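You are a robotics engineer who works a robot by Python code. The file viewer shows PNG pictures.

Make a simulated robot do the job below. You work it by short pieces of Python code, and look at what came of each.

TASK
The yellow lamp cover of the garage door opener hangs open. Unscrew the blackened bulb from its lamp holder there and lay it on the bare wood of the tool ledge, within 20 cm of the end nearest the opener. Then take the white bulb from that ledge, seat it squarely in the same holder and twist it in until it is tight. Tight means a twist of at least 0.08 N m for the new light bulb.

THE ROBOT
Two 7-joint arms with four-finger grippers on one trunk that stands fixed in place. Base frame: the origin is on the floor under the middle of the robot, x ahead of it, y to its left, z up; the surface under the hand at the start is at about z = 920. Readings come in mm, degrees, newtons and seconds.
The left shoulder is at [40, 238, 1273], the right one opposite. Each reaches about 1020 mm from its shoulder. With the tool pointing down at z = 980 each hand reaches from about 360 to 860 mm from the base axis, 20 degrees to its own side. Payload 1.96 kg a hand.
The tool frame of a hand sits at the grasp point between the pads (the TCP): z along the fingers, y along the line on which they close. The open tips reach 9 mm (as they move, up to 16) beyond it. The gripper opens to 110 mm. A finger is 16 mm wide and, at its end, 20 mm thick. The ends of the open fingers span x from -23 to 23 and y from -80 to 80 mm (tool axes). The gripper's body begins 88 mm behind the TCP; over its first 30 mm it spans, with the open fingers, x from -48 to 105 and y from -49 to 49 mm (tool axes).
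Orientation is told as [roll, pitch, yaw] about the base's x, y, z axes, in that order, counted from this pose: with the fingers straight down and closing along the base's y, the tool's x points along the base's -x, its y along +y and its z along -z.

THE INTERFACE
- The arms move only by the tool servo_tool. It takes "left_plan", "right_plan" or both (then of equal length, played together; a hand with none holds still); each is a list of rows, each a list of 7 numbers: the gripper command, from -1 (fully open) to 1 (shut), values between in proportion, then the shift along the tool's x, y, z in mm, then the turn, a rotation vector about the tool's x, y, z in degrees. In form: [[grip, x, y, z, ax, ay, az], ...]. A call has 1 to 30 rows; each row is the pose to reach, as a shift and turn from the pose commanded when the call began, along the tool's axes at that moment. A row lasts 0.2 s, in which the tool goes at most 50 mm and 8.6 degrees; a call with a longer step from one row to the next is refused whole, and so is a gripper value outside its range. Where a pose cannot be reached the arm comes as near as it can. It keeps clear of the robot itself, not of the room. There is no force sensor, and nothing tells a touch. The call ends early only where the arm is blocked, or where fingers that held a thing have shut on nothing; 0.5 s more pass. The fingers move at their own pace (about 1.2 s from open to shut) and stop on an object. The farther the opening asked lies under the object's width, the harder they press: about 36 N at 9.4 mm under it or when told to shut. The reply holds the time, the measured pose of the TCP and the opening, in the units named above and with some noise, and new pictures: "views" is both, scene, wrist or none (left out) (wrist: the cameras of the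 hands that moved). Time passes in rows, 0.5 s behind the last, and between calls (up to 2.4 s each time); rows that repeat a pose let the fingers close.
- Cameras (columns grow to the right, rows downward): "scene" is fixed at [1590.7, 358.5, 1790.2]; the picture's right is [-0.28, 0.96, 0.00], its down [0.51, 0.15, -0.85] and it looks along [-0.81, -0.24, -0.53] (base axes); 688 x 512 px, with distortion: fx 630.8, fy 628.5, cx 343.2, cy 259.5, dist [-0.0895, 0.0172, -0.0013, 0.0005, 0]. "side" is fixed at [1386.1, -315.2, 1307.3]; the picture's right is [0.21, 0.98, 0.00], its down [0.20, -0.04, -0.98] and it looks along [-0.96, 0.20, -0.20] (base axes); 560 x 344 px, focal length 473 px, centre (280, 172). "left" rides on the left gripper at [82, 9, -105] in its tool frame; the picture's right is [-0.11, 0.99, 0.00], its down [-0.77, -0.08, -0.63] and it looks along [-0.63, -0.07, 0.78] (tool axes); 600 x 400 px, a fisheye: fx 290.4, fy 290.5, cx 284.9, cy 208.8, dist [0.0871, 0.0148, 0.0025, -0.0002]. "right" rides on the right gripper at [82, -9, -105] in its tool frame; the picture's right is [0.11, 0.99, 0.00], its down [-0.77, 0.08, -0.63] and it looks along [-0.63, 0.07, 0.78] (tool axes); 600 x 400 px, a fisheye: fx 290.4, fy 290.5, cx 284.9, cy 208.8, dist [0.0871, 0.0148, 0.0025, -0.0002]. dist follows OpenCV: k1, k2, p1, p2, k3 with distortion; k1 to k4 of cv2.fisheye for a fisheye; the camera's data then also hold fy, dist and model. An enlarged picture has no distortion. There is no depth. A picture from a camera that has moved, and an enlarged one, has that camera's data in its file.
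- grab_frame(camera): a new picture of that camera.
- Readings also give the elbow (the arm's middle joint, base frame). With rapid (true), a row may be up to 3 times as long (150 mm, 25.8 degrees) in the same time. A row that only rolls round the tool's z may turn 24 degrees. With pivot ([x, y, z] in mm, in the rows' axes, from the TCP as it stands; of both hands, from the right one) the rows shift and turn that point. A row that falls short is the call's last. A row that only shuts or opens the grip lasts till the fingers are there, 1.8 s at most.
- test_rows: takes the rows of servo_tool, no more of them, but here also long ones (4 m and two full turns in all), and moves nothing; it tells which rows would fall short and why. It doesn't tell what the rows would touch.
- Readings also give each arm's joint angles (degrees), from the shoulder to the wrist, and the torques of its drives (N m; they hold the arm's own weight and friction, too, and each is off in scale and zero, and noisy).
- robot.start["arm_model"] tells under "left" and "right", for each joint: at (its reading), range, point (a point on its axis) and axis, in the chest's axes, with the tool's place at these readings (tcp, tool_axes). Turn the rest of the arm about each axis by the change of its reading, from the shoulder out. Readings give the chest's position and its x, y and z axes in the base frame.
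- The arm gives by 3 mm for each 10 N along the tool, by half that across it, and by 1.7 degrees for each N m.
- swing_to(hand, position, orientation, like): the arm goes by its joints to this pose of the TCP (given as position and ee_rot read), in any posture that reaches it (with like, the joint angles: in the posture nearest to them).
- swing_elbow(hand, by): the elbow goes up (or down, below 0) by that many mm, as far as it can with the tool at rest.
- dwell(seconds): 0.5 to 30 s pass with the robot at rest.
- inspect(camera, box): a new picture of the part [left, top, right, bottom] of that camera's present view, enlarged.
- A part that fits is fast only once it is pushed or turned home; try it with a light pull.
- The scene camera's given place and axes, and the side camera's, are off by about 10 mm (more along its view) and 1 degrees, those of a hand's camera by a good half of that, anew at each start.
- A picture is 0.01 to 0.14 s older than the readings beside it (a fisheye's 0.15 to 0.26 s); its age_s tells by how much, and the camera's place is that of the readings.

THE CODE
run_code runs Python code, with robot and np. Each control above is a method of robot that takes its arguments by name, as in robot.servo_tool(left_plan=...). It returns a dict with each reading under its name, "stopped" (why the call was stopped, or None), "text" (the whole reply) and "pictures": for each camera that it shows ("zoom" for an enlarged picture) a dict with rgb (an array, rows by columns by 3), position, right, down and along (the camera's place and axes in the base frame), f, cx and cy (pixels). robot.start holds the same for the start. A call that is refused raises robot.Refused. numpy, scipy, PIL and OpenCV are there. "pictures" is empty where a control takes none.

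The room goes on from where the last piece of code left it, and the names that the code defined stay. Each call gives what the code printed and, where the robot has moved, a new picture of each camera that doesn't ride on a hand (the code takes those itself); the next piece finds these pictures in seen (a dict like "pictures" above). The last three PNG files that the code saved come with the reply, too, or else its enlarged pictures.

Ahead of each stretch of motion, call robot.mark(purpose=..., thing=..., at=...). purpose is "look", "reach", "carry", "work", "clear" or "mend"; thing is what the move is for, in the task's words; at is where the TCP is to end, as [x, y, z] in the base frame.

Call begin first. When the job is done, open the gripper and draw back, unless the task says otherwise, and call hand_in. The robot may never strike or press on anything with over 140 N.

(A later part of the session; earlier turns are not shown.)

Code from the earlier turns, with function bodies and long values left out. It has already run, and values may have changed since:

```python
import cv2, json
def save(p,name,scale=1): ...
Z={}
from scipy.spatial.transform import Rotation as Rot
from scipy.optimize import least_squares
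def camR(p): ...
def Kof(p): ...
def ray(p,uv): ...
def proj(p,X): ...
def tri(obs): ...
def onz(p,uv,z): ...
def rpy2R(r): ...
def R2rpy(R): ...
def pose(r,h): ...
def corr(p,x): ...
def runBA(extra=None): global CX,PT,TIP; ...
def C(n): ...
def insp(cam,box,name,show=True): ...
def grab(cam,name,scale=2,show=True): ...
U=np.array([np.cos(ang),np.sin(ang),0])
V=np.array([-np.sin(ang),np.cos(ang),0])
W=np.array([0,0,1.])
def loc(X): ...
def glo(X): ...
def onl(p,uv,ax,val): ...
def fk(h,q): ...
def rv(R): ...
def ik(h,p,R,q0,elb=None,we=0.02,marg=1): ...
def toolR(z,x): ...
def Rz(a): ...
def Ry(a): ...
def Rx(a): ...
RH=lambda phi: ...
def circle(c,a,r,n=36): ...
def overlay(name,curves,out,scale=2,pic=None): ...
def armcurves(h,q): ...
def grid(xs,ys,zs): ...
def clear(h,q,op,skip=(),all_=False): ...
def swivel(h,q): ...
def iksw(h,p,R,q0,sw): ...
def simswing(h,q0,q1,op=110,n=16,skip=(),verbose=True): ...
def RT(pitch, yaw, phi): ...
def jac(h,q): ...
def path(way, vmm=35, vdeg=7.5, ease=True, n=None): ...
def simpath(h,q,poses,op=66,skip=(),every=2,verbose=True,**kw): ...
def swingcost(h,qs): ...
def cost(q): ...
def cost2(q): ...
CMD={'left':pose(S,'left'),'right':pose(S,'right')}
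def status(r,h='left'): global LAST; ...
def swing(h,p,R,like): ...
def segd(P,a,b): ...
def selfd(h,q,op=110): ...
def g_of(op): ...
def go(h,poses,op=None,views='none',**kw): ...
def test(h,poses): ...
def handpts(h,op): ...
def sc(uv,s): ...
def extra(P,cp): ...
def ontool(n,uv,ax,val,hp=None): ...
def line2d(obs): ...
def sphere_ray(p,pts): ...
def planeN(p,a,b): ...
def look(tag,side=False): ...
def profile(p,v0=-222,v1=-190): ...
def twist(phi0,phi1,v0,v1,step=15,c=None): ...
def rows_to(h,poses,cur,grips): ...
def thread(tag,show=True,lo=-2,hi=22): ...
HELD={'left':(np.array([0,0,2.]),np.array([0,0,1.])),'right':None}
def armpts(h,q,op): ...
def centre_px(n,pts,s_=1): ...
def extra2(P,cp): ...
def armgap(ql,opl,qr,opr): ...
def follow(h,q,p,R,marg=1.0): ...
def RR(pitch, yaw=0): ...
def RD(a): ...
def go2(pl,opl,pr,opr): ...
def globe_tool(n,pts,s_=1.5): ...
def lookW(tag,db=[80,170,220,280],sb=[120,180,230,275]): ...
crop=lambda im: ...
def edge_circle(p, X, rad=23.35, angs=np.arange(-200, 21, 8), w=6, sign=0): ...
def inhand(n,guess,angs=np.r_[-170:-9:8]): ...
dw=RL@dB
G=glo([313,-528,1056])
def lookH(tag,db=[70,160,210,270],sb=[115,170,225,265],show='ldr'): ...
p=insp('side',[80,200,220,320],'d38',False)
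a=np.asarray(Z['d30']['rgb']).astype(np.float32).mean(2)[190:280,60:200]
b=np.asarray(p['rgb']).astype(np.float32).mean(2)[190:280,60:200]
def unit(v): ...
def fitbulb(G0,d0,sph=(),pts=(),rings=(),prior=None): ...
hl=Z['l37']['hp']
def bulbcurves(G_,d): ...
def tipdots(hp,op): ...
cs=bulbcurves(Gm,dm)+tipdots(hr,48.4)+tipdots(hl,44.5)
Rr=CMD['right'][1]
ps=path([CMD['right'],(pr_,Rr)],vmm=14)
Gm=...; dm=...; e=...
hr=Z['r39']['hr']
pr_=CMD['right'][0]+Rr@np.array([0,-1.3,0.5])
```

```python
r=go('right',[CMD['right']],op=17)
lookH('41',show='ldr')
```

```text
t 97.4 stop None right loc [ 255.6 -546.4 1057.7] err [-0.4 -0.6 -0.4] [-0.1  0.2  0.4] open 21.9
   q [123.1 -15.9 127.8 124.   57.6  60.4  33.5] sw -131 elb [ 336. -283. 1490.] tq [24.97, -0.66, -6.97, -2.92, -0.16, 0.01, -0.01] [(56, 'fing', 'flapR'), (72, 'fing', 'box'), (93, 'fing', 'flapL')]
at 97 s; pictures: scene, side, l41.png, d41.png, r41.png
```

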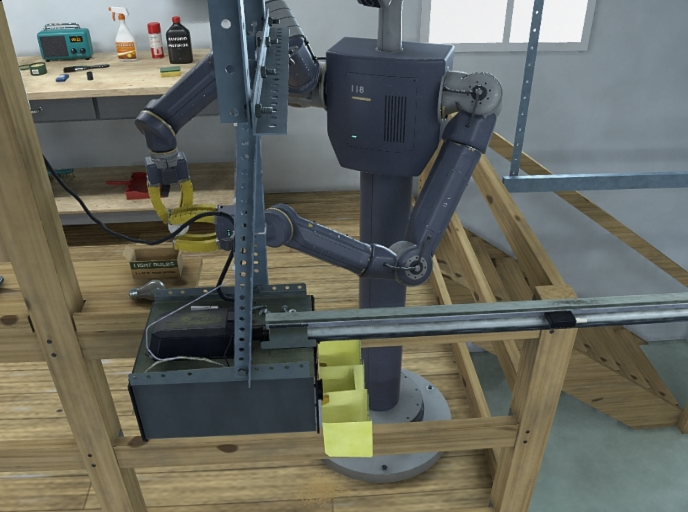

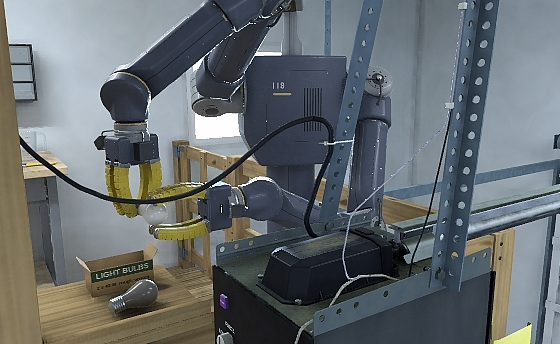

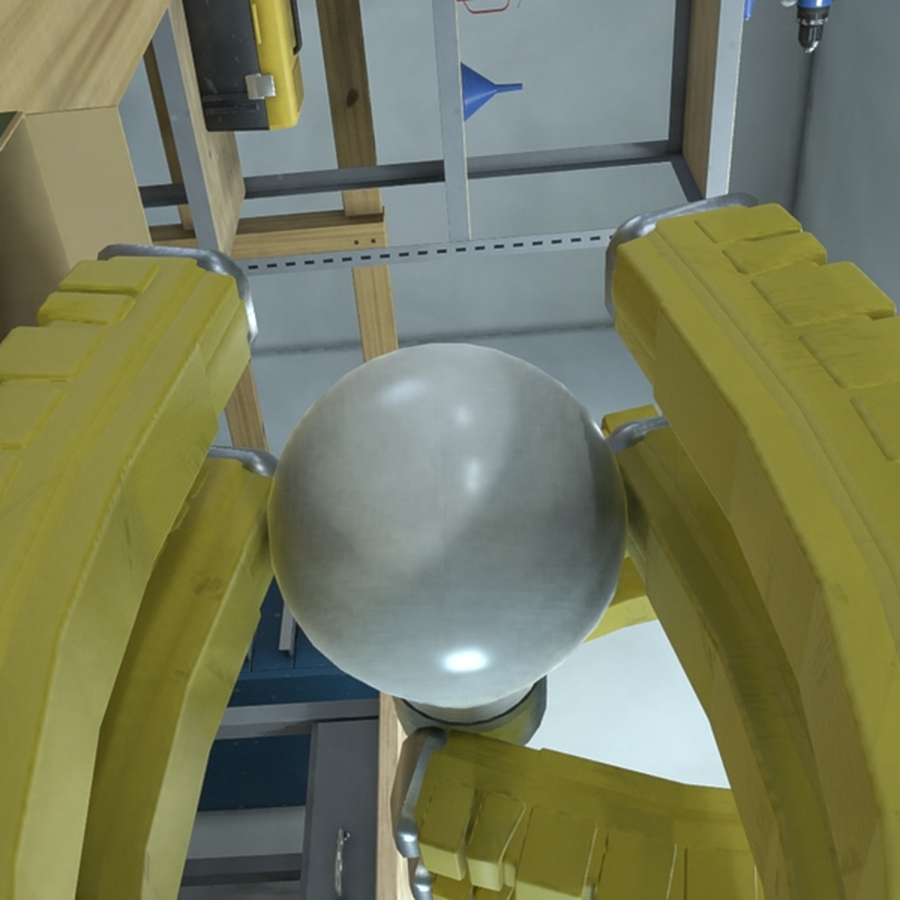

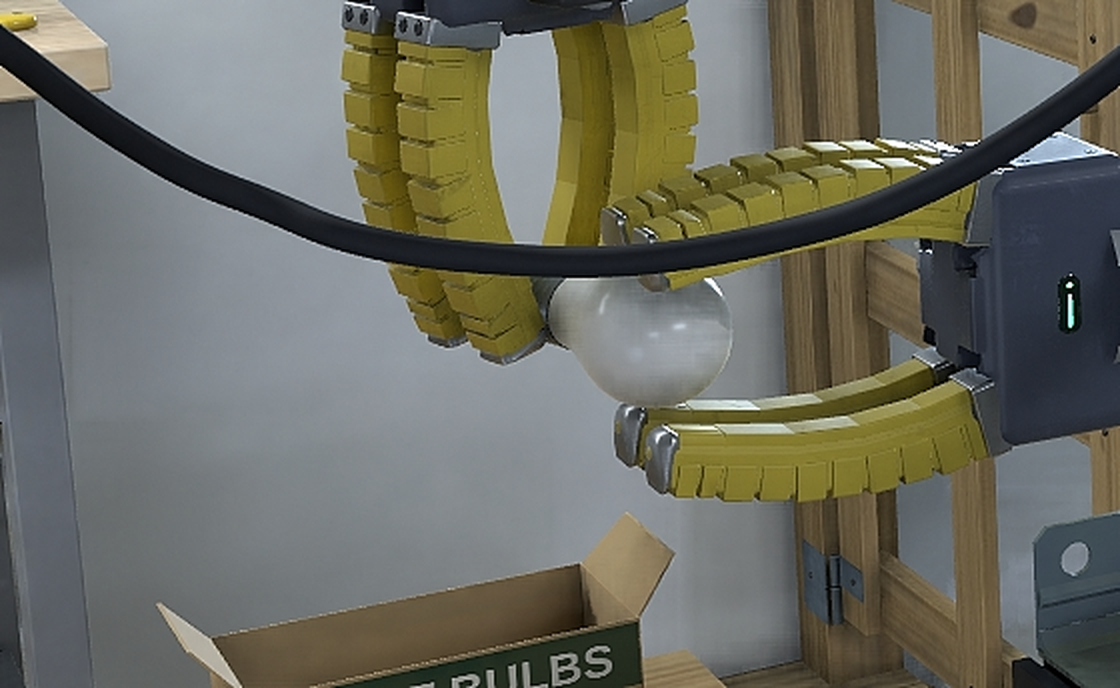

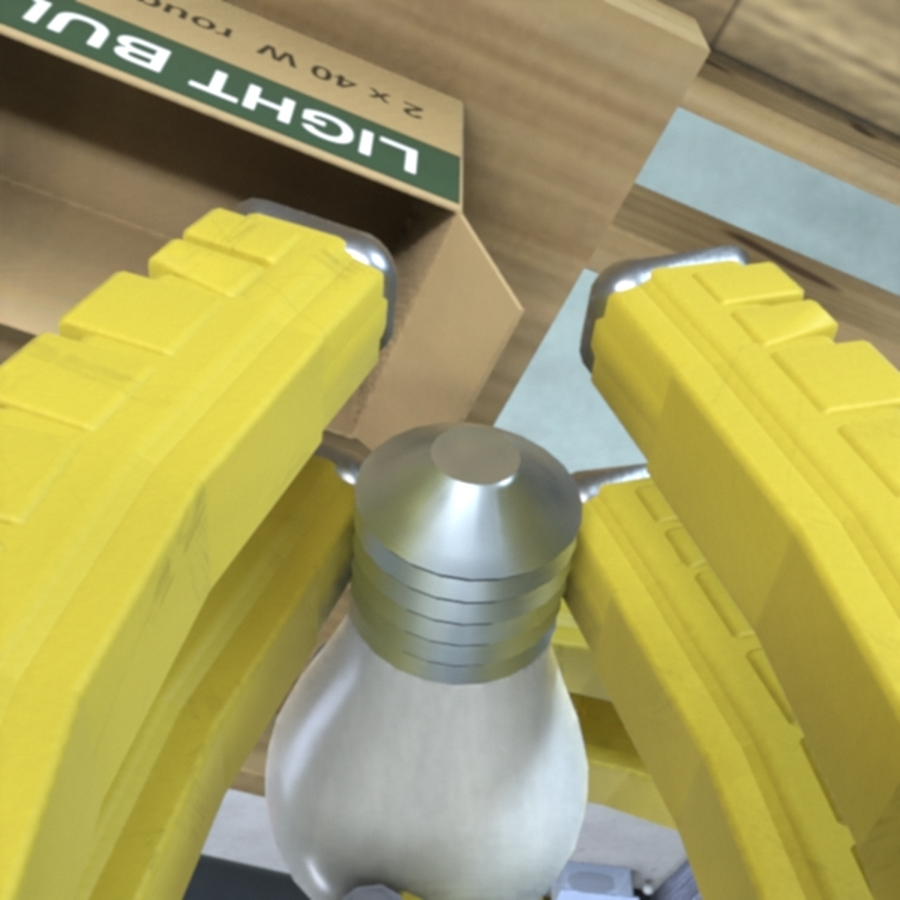

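```python
robot.mark(purpose='carry',thing='white bulb',at=[float(a) for a in glo([329,-590,1059])])
r=go('left',[CMD['left']]*2,op=52)
print(r['right_opening'])
lookH('42',show='ldr')
```

```text
t 98.4 stop None left loc [ 329.4 -526.9 1055.5] err [ 0.4 -0.4 -0.5] [-0.2 -0.1  0.1] open 52.6
   q [ 31.9 -10.9 -57.3  94.1  35.7 -33.  -84.5] sw 23 elb [307.  15. 918.] tq [20.47, -14.5, 5.41, 10.83, 0.01, 1.61, -0.04] [(16, 'fing', 'flapR'), (37, 'fing', 'box'), (47, 'globe', 'flapR')]
21.9
at 98 s; pictures: scene, side, l42.png, d42.png, r42.png
```

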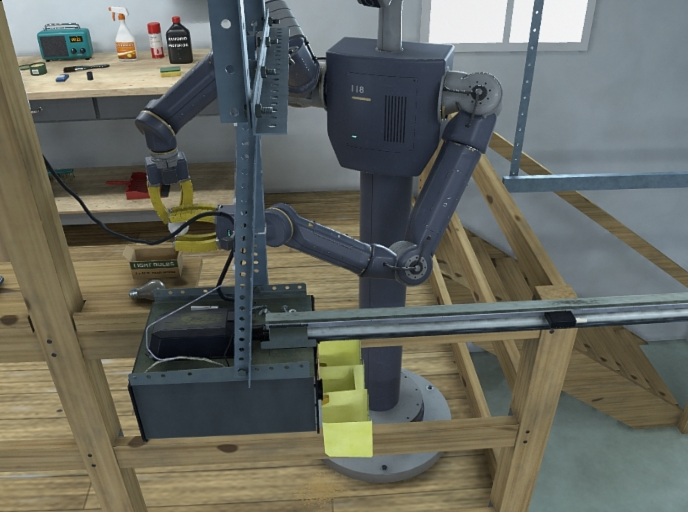

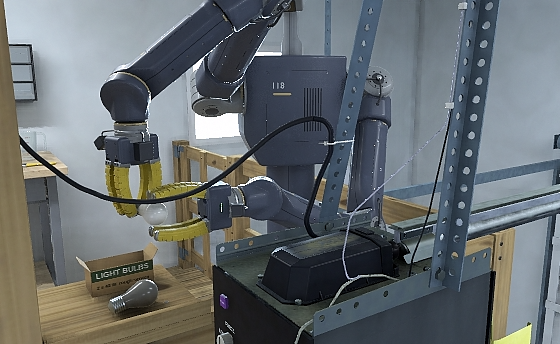

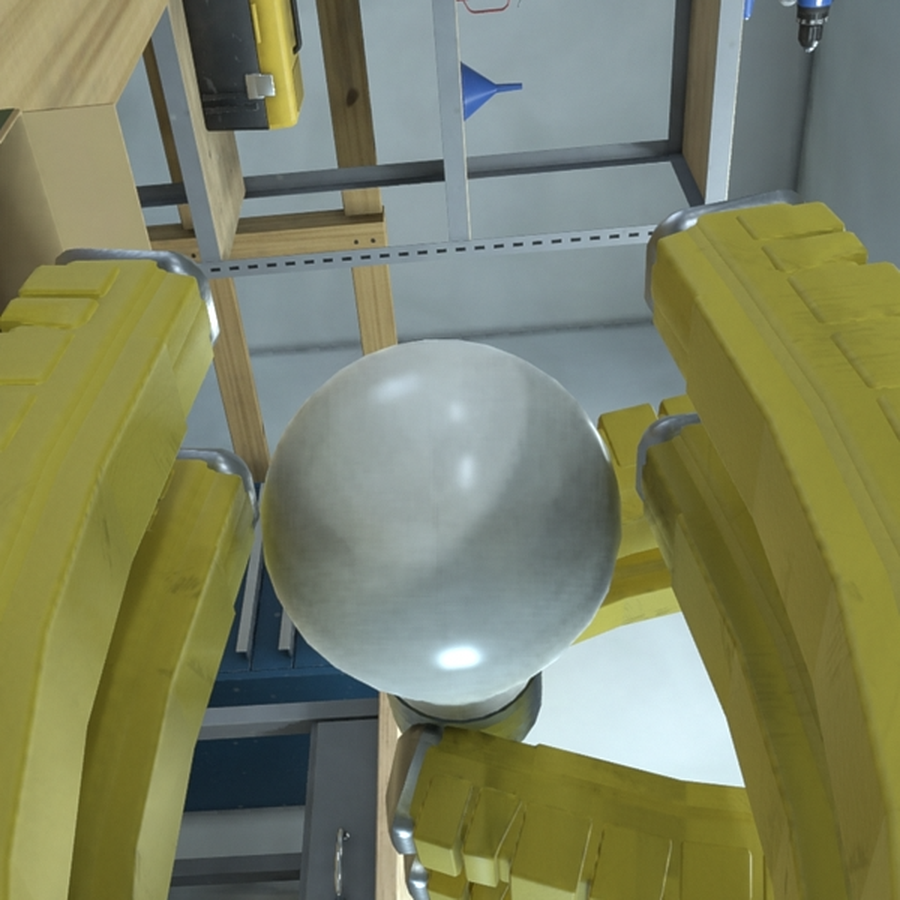

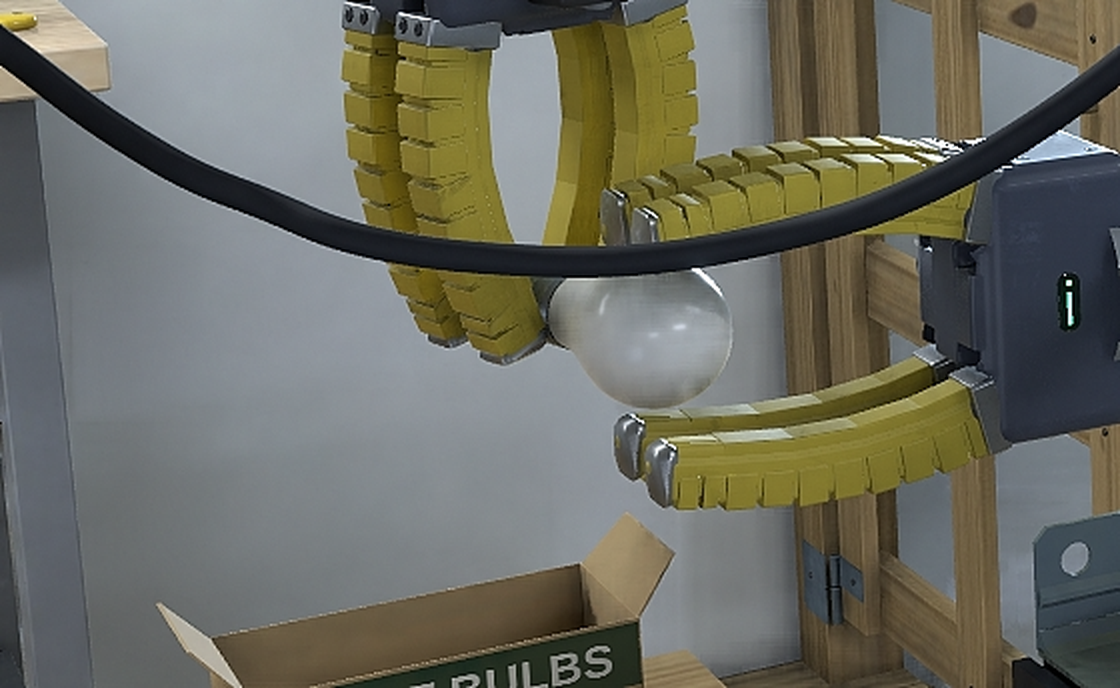

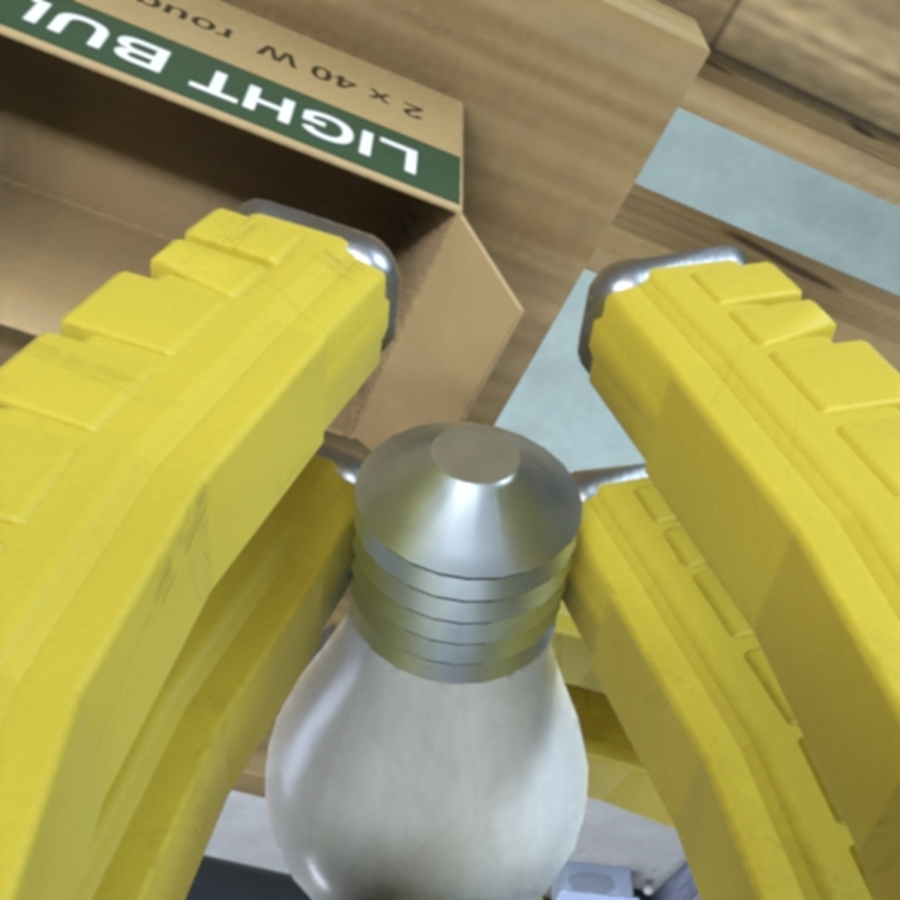

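```python
HELD['left']=None
pr0,Rr0=CMD['right'];Gc=pr0+Rr0@np.array([-60.5,0,3.5])
shift=glo([15.5,-0.5,1.0]);rot=72.5
n=12;w_=np.ones(n);w_[[0,-1]]=.35;w_[[1,-2]]=.75
tr=[]
for s_ in np.cumsum(w_)/w_.sum():
    Q=Rz(rot*s_);tr.append((Gc+shift*s_+Q@(pr0-Gc),Q@Rr0))
q,w=simpath('right',np.array(LAST['right_joint angles']),tr,op=22,verbose=False);print(w,q.round(),armgap(np.array(LAST['left_joint angles']),60,q,22))
if w[0]>20:
    r=go2([CMD['left']]*n,60,tr,None)
    lookH('43',show='dsr')
    p=insp('left',[190,90,400,260],'l43',False);p['hp']=pose(LAST,'left')
```

```text
(35, 'cam', 'cord', 11) [129.  -6. 141. 109.  41.  49. -12.] (23, 'fing', 'fing')
t 101.3 stop None right loc [ 330.2 -590.2 1059.2] err [ 0.7 -2.1  0.1] [0.  0.  0.4] open 21.9
   q [125.6  -9.1 136.7 108.7  44.5  54.5 -17.6] sw -141 elb [ 316. -324. 1507.] tq [27.25, -1.62, -8.09, -4.69, -0.26, 0.04, 0.12] [(34, 'cam', 'cord'), (62, 'fing', 'flapR'), (65, 'body', 'cord')]
t 101.3 stop None left loc [ 329.3 -526.8 1055.5] err [ 0.3 -0.3 -0.5] [-0.2 -0.1  0.1] open 60.5
   q [ 31.9 -10.9 -57.3  94.1  35.7 -33.  -84.5] sw 23 elb [309.  16. 916.] tq [21.03, -13.53, 5.66, 10.76, 0.11, 1.57, 0.06] [(14, 'fing', 'flapR'), (33, 'fing', 'box'), (52, 'fing', 'dark')]
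at 101 s; pictures: scene, side, d43.png, s43.png, r43.png
```

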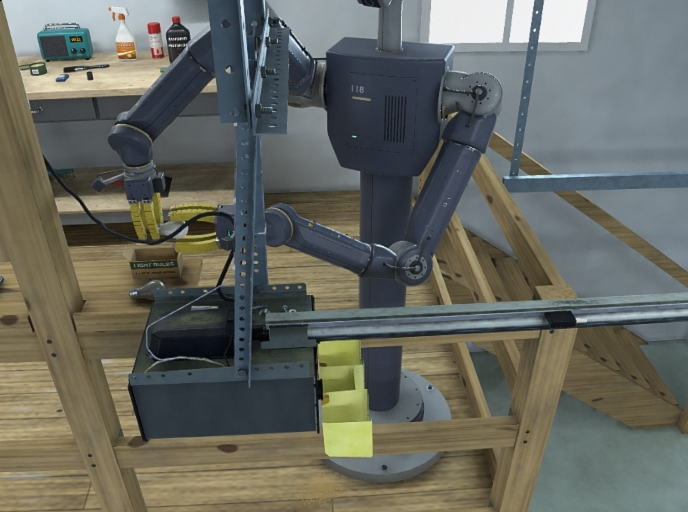

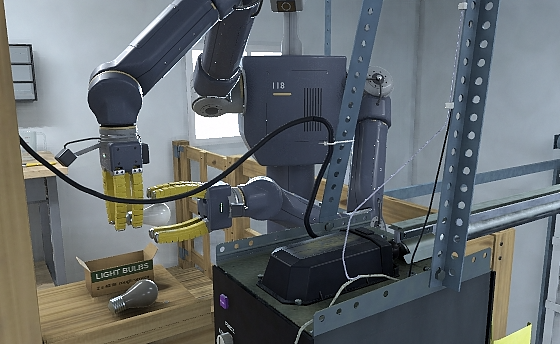

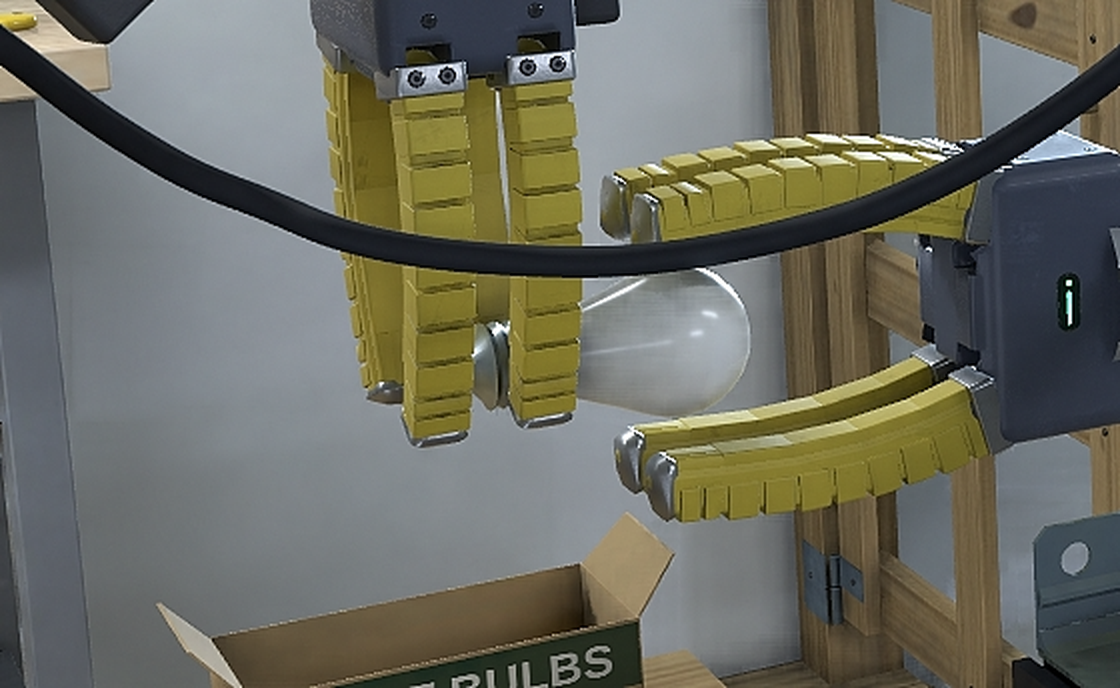

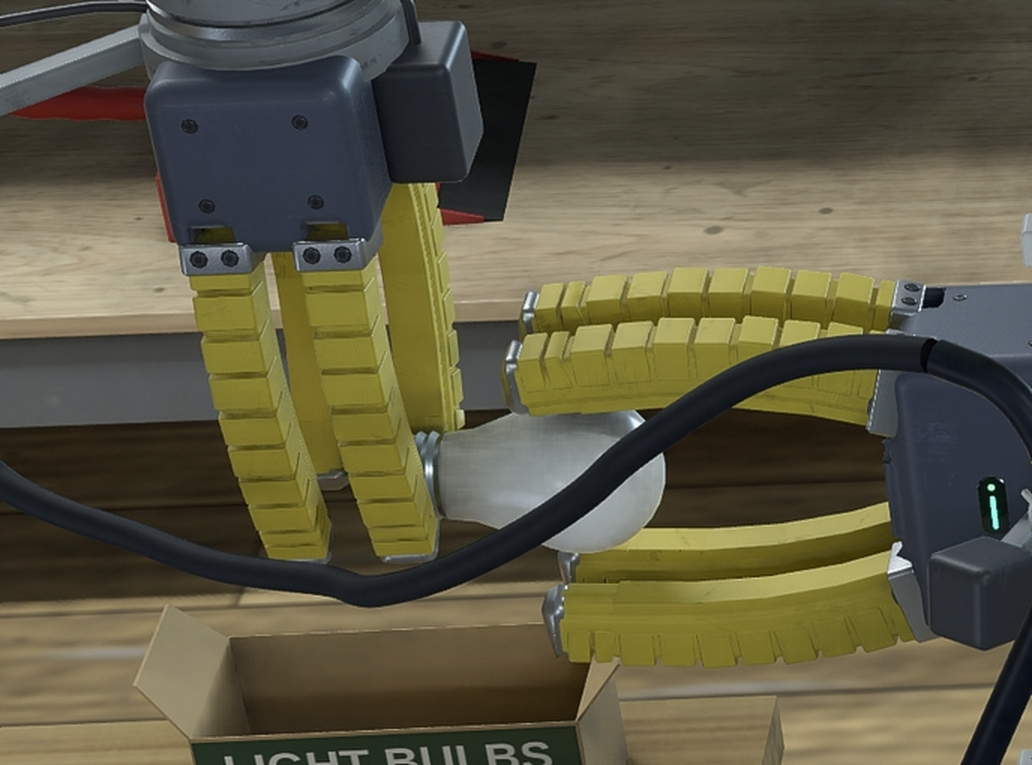

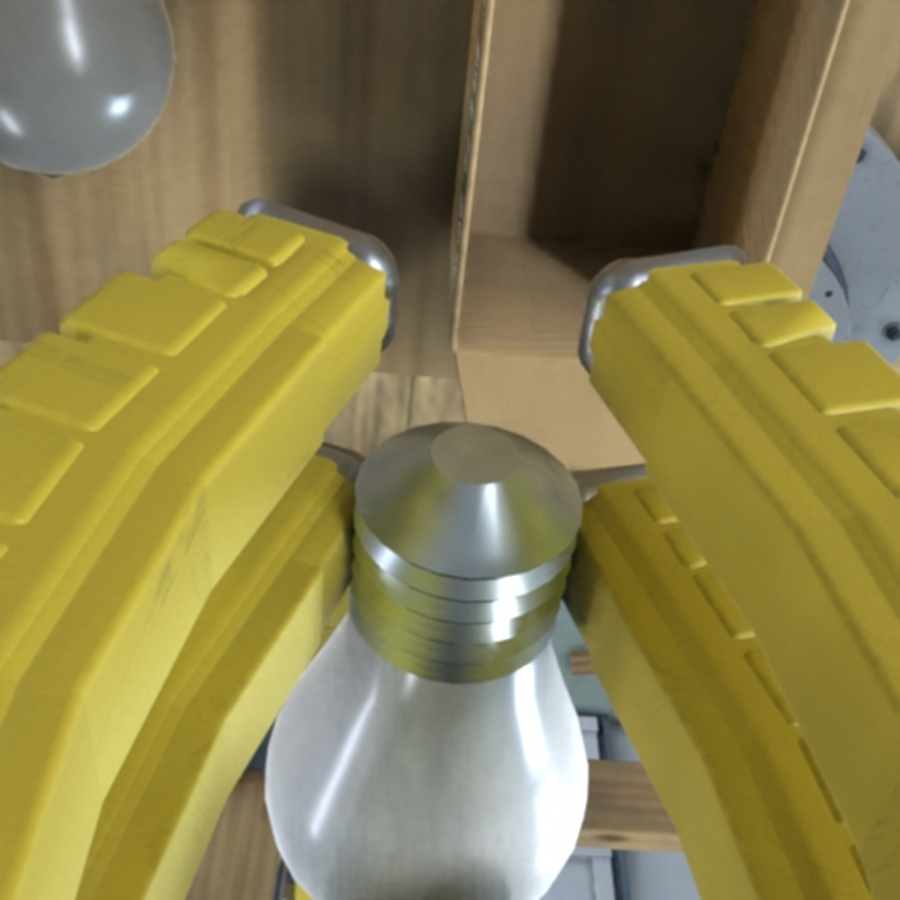

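```python
# mean pose of the left camera in the tool frame, free of reading noise
ns=[n for n in Z if n[0]=='l' and 'hp' in Z[n] and Z[n]['cam']=='left']
cpos=np.median([Z[n]['hp'][1].T@(C(n)['position']-Z[n]['hp'][0]) for n in ns],0)
cR_=Rot.from_matrix([Z[n]['hp'][1].T@camR(C(n)) for n in ns]).mean().as_matrix();print(cpos)
def intool(n):
    q=dict(Z[n]);q['position']=cpos;q['right'],q['down'],q['along']=cR_.T;return q
PROF=[(-22,0.5),(-20,9.5),(-16,16),(-10,20.8),(-5,22.7),(0,23.35),(5,22.8),(10,21.2),(20,17),(29,13.2),(37.5,13),(55.5,13),(61.3,4.7)]
def bulbrings(G_,d): return [(circle(G_+d*k,d,r_,72),(255,0,0) if k in(37.5,55.5) else (0,255,0)) for k,r_ in PROF]
cs=bulbrings(np.array([0,-1.2,.5]),np.array([0,0,1.]))
overlay(None,cs,'o1.png',1.6,pic=intool('l21'));overlay(None,cs,'o2.png',1.6,pic=intool('l43'))
save(Z['l43'],'l43.png',1.5)
```

```text
[  84.343    2.269 -113.969]
at 101 s; pictures: o1.png, o2.png, l43.png
```

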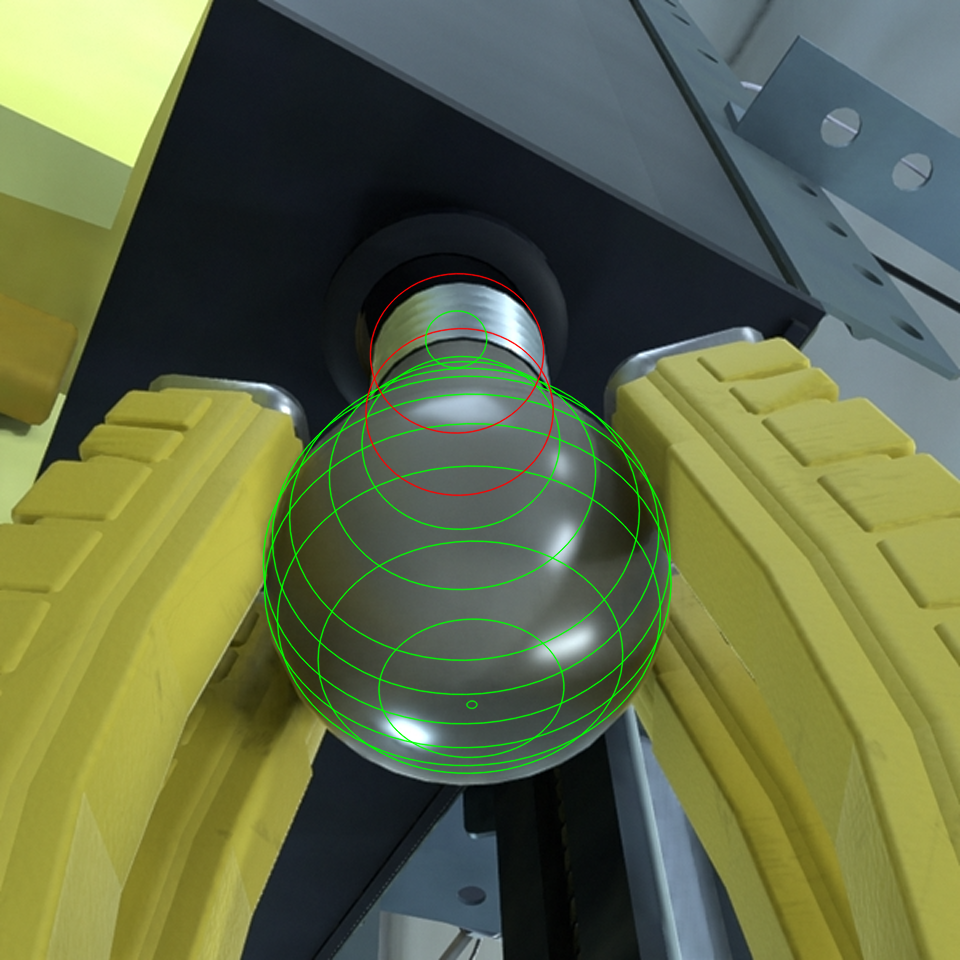

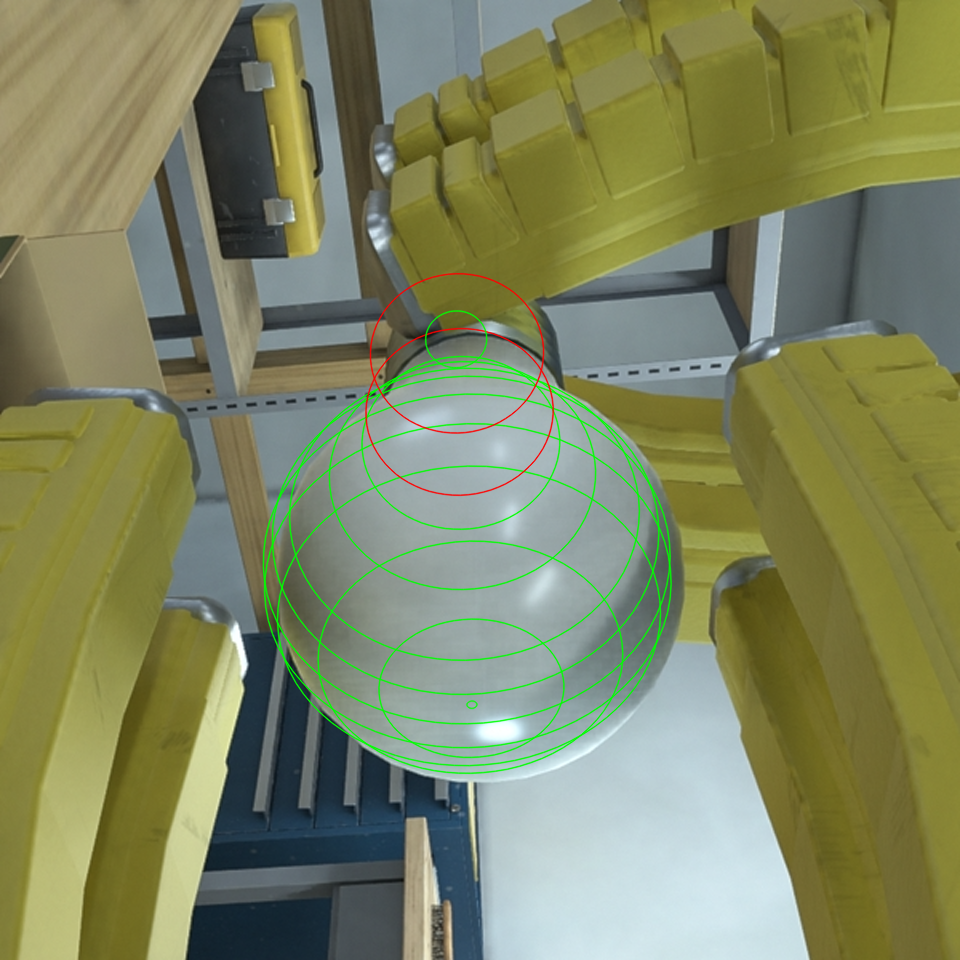

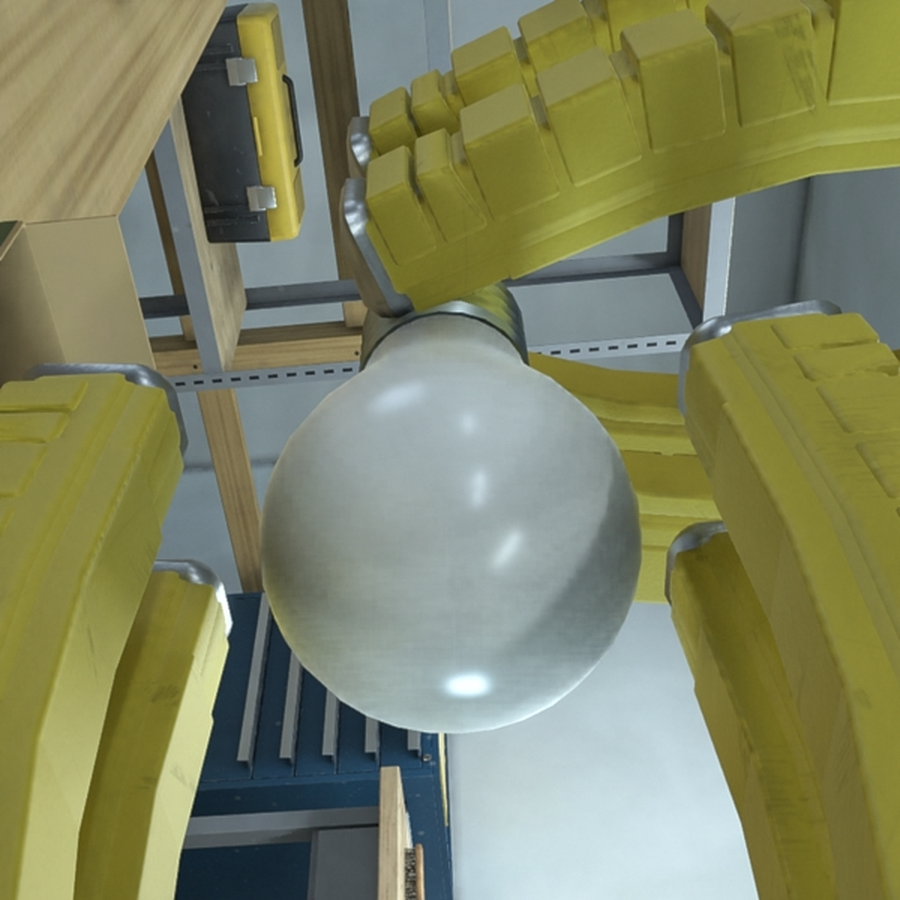

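```python
pr0,Rr0=CMD['right'];Gc=pr0+Rr0@np.array([-60.5,0,3.5])
Q=Rot.from_rotvec(np.radians(U*1.0-W*1.2)).as_matrix()
tp=(Gc+glo([-0.2,0,-1.3])+Q@(pr0-Gc),Q@Rr0)
r=go2([CMD['left']]*3,[46,46,46],[tp]*3,None)
p=insp('left',[190,90,400,260],'l44',False);p['hp']=pose(LAST,'left');save(p,'l44.png',1.5)
r=go('left',[CMD['left']],op=32)
p=insp('left',[190,90,400,260],'l45',False);p['hp']=pose(LAST,'left');save(p,'l45.png',1.5)
```

```text
t 102.0 stop None right loc [ 328.4 -590.2 1057.9] err [ 0.3 -2.1  1.2] [-0.5 -0.1  0.1] open 21.9
   q [125.2  -8.7 136.5 108.2  43.7  55.8 -16.8] sw -141 elb [ 314. -329. 1506.] tq [27.91, -1.39, -7.42, -3.83, -0.2, 0.04, -0.01] [(34, 'cam', 'cord'), (60, 'fing', 'flapR'), (64, 'body', 'cord')]
t 102.0 stop None left loc [ 329.4 -526.8 1055.4] err [ 0.4 -0.3 -0.6] [-0.2 -0.1  0.1] open 47.0
   q [ 31.9 -10.9 -57.3  94.1  35.7 -33.  -84.5] sw 23 elb [310.  18. 917.] tq [19.65, -14.48, 5.5, 11.54, -0.01, 1.56, 0.08] [(18, 'fing', 'flapR'), (39, 'fing', 'box'), (57, 'fing', 'dark')]
t 102.8 stop None left loc [ 329.3 -526.8 1055.4] err [ 0.3 -0.3 -0.6] [-0.2 -0.1  0.1] open 35.6
   q [ 31.9 -10.9 -57.3  94.1  35.7 -33.  -84.5] sw 23 elb [310.  18. 917.] tq [20.42, -14.74, 5.53, 10.56, -0.06, 1.47, 0.03] [(22, 'fing', 'flapR'), (43, 'fing', 'box'), (62, 'fing', 'dark')]
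at 103 s; pictures: scene, side, l44.png, l45.png
```

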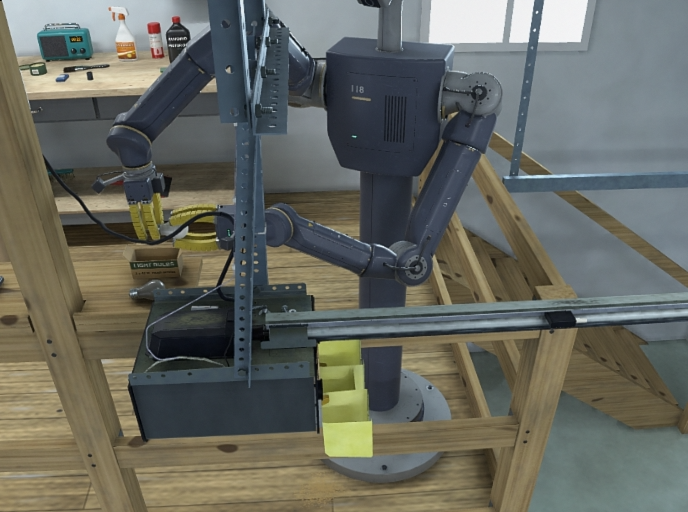

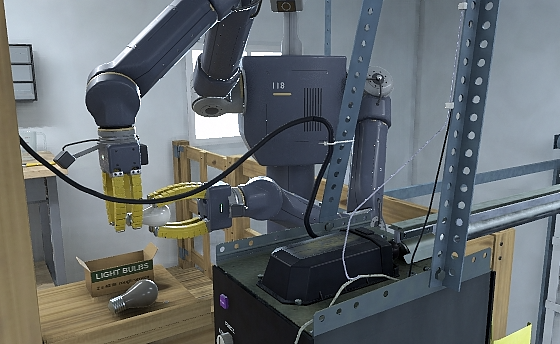

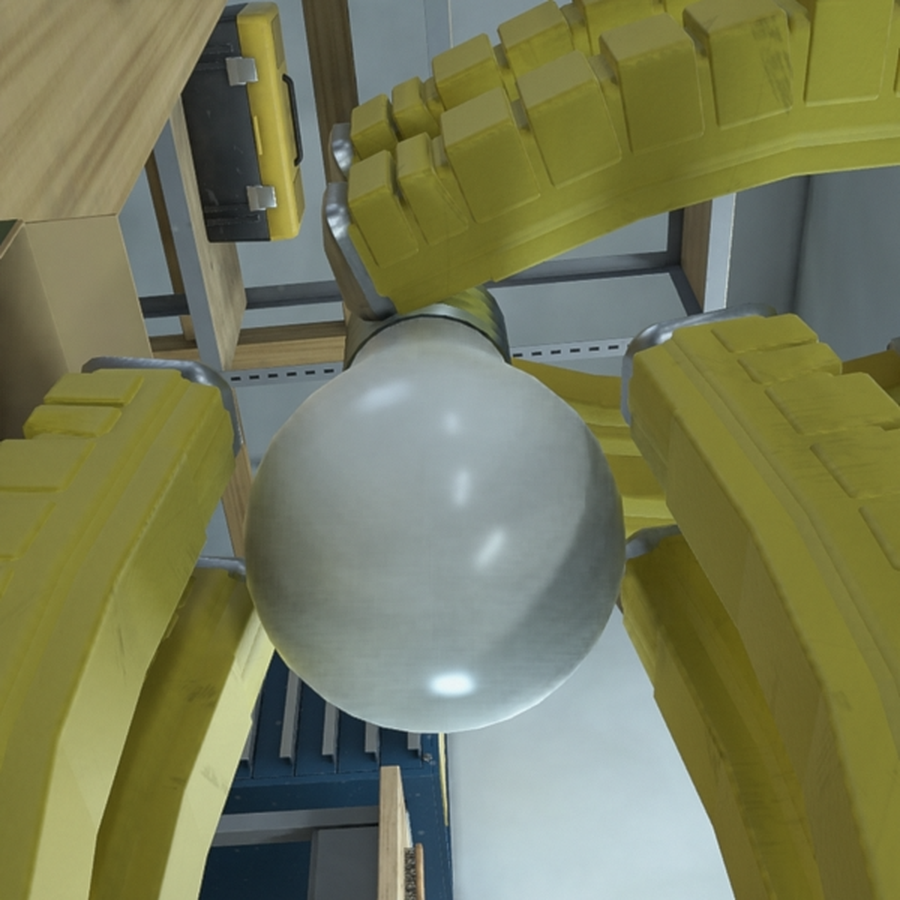

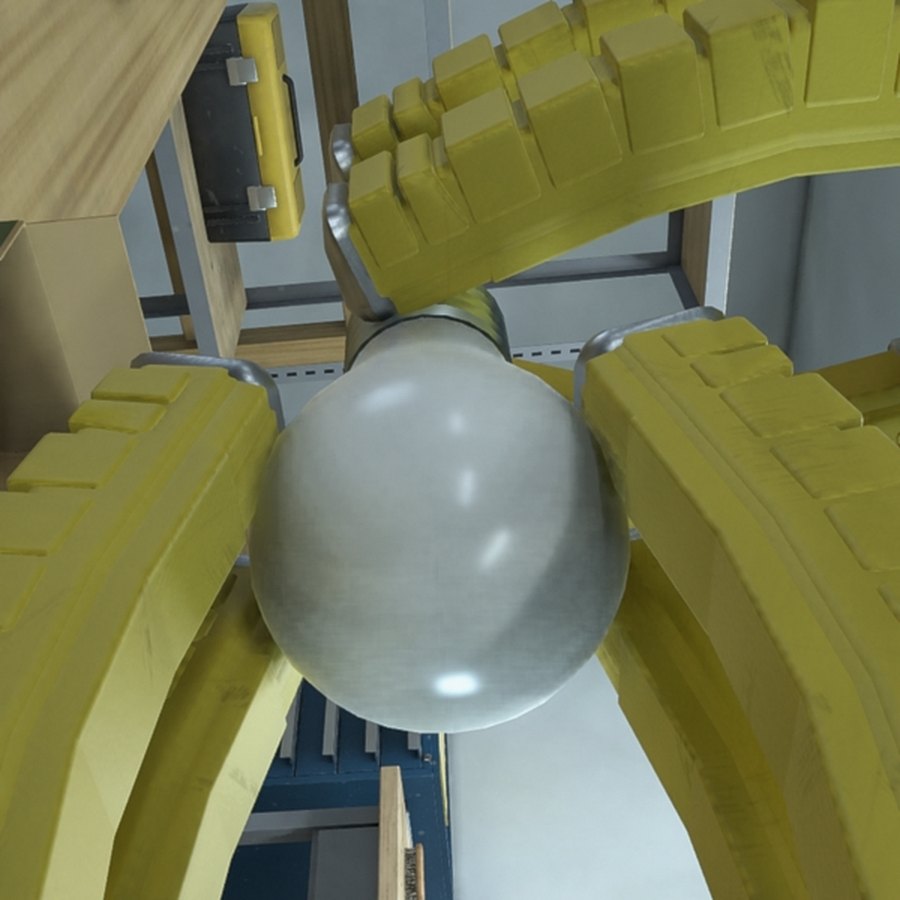

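```python
rest=(glo([255,-640,1175]),RD(250))
psR=path([CMD['right'],(CMD['right'][0]+glo([-2,-8,40]),CMD['right'][1]),rest],vmm=30)
q,w=simpath('right',np.array(LAST['right_joint angles']),psR,op=60,verbose=False);print(w,q.round())
if w[0]>20:
    robot.mark(purpose='clear',thing='white bulb',at=[float(a) for a in rest[0]])
    r=go('right',[CMD['right']]*2+psR,op=[50]*(2+len(psR)-3)+[110]*3)
    print(r['left_opening'])
    p=insp('left',[190,90,400,260],'l46',False);p['hp']=pose(LAST,'left');save(p,'l46.png',1.5)
HELD['left']=(np.array([0,0,1.5]),np.array([0,0,1.]))
ql=np.array(LAST['left_joint angles'])
for sw in (23,50,70,85,100):
    q0,e=iksw('left',*CMD['left'],ql,sw)
    ps=path([CMD['left'],(glo([400,-330,1055]),RH(-90)),(glo([490,-140,1040]),RH(-90)),(glo([575,-60,1000]),RH(-90)),(glo([655,-55,974]),RH(-90))],vmm=36)
    q,w=simpath('left',q0,ps,op=35,verbose=sw in(23,70),every=2);print('sw',sw,q0.round(),fk('left',q0)[2][3][2].round(),'->',q.round(),round(swivel('left',q)),w)
```

```text
(35, 'cam', 'cord', 1) [134.  -7. 123. 108.  31.  69.  -7.]
t 105.9 stop None right loc [ 254.4 -642.2 1176.3] err [-0.6 -2.2  1.3] [-0.1 -0.4 -0. ] open 109.8
   q [133.5  -6.3 122.8 107.5  30.6  69.3  -6.6] sw -138 elb [ 270. -336. 1563.] tq [24.13, -3.79, -8.8, -5.68, -0.14, 0.06, 0.17] [(71, 'fing', 'cord'), (103, 'fing', 'bigpost'), (109, 'body', 'cord')]
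35.6
0 [ 333. -515. 1056.] [ 32.  -9. -57.  96.  35. -34. -83.] err 0.0 sw 24 [314.  27. 914.] (27, 'fing', 'flapR')
2 [ 352. -458. 1056.] [ 31.  -2. -56. 105.  39. -36. -81.] err 0.0 sw 27 [335.  79. 903.] (51, 'elbow', 'gate')
4 [ 376. -393. 1056.] [ 31.   7. -55. 112.  43. -36. -80.] err 0.0 sw 32 [359. 143. 901.] (25, 'elbow', 'gate')
6 [ 400. -329. 1055.] [ 31.  16. -54. 118.  47. -33. -81.] err 0.0 sw 39 [382. 212. 911.] (2, 'elbow', 'gate')
8 [ 428. -264. 1053.] [ 32.  27. -54. 122.  52. -27. -83.] err 0.0 sw 49 [404. 288. 938.] (-12, 'upper', 'post')
10 [ 458. -201. 1048.] [ 36.  39. -59. 123.  60. -15. -90.] err 0.0 sw 63 [426. 365. 989.] (12, 'elbow', 'post')
12 [ 489. -142. 1040.] [  52.   52.  -81.  122.   65.    7. -100.] err 0.0 sw 86 [ 465.  426. 1092.] (84, 'base', 'hangN')
14 [ 532.  -89. 1021.] [  69.   57. -104.  115.   48.   27.  -88.] err 0.0 sw 104 [ 482.  447. 1168.] (68, 'fing', 'gate')
16 [584. -57. 996.] [  74.   57. -112.  105.   36.   39.  -80.] err 0.0 sw 111 [ 489.  444. 1185.] (33, 'cam', 'tube')
18 [642. -53. 978.] [  75.   52. -115.   92.   29.   48.  -74.] err 0.0 sw 114 [ 506.  415. 1184.] (27, 'base', 'cover')
19 [655. -55. 974.] [  76.   51. -115.   89.   28.   50.  -73.] err 0.0 sw 115 [ 510.  406. 1183.] (23, 'base', 'cover')
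sw 23 [ 32. -11. -58.  94.  35. -33. -83.] 917.0 -> [  76.   51. -115.   89.   28.   50.  -73.] 115 (-12, 'upper', 'post', 8)
sw 50 [ 48.  -4. -76.  94.   4. -28. -35.] 985.0 -> [ 51.  53. -77.  89.  -7.  41. -43.] 90 (9, 'elbow', 'gate', 3)
0 [ 333. -515. 1056.] [ 61.  -1. -91.  96. -16. -33.   3.] err 0.0 sw 70 [ 469.   30. 1057.] (27, 'fing', 'flapR')
2 [ 352. -458. 1056.] [ 61.   7. -91. 105. -16. -33.   3.] err 0.0 sw 72 [ 491.   86. 1055.] (62, 'fing', 'flapR')
4 [ 376. -393. 1056.] [ 60.  16. -91. 112. -17. -32.   3.] err 0.0 sw 74 [ 508.  154. 1057.] (84, 'cam', 'hangN')
6 [ 400. -329. 1055.] [ 60.  25. -90. 118. -20. -28.   3.] err 0.0 sw 77 [ 514.  225. 1062.] (63, 'cam', 'hangN')
8 [ 428. -264. 1053.] [ 57.  35. -87. 122. -24. -21.   3.] err 0.0 sw 79 [ 506.  299. 1067.] (83, 'cam', 'opener')
10 [ 458. -201. 1048.] [ 52.  44. -81. 123. -31. -10.   4.] err 0.0 sw 80 [ 481.  371. 1066.] (92, 'elbow', 'post')
12 [ 489. -142. 1040.] [ 43.  50. -69. 122. -37.   3.   2.] err 0.0 sw 78 [ 444.  427. 1057.] (84, 'base', 'hangN')
14 [ 532.  -89. 1021.] [ 33.  53. -55. 115. -38.  19.  -6.] err 0.0 sw 76 [ 406.  460. 1041.] (68, 'fing', 'gate')
16 [584. -57. 996.] [ 30.  52. -49. 105. -38.  33. -14.] err 0.0 sw 74 [ 398.  459. 1031.] (33, 'cam', 'tube')
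18 [642. -53. 978.] [ 34.  48. -49.  92. -39.  43. -19.] err 0.0 sw 72 [ 416.  431. 1024.] (27, 'base', 'cover')
19 [655. -55. 974.] [ 35.  47. -49.  89. -40.  45. -20.] err 0.0 sw 71 [ 421.  422. 1022.] (23, 'base', 'cover')
sw 70 [ 61.  -3. -91.  94. -16. -32.   3.] 1057.0 -> [ 35.  47. -49.  89. -40.  45. -20.] 71 (23, 'base', 'cover', 19)
sw 85 [  70.   -4. -102.   94.  -23.  -39.   26.] 1119.0 -> [ 27.  41. -34.  89. -59.  52. -10.] 58 (4, 'elbow', 'post', 19)
sw 100 [  80.   -6. -113.   94.  -25.  -48.   44.] 1182.0 -> [  83.   48. -129.   89. -113.  -57.  128.] 125 (23, 'base', 'cover', 19)
at 106 s; pictures: scene, side, l46.png
```

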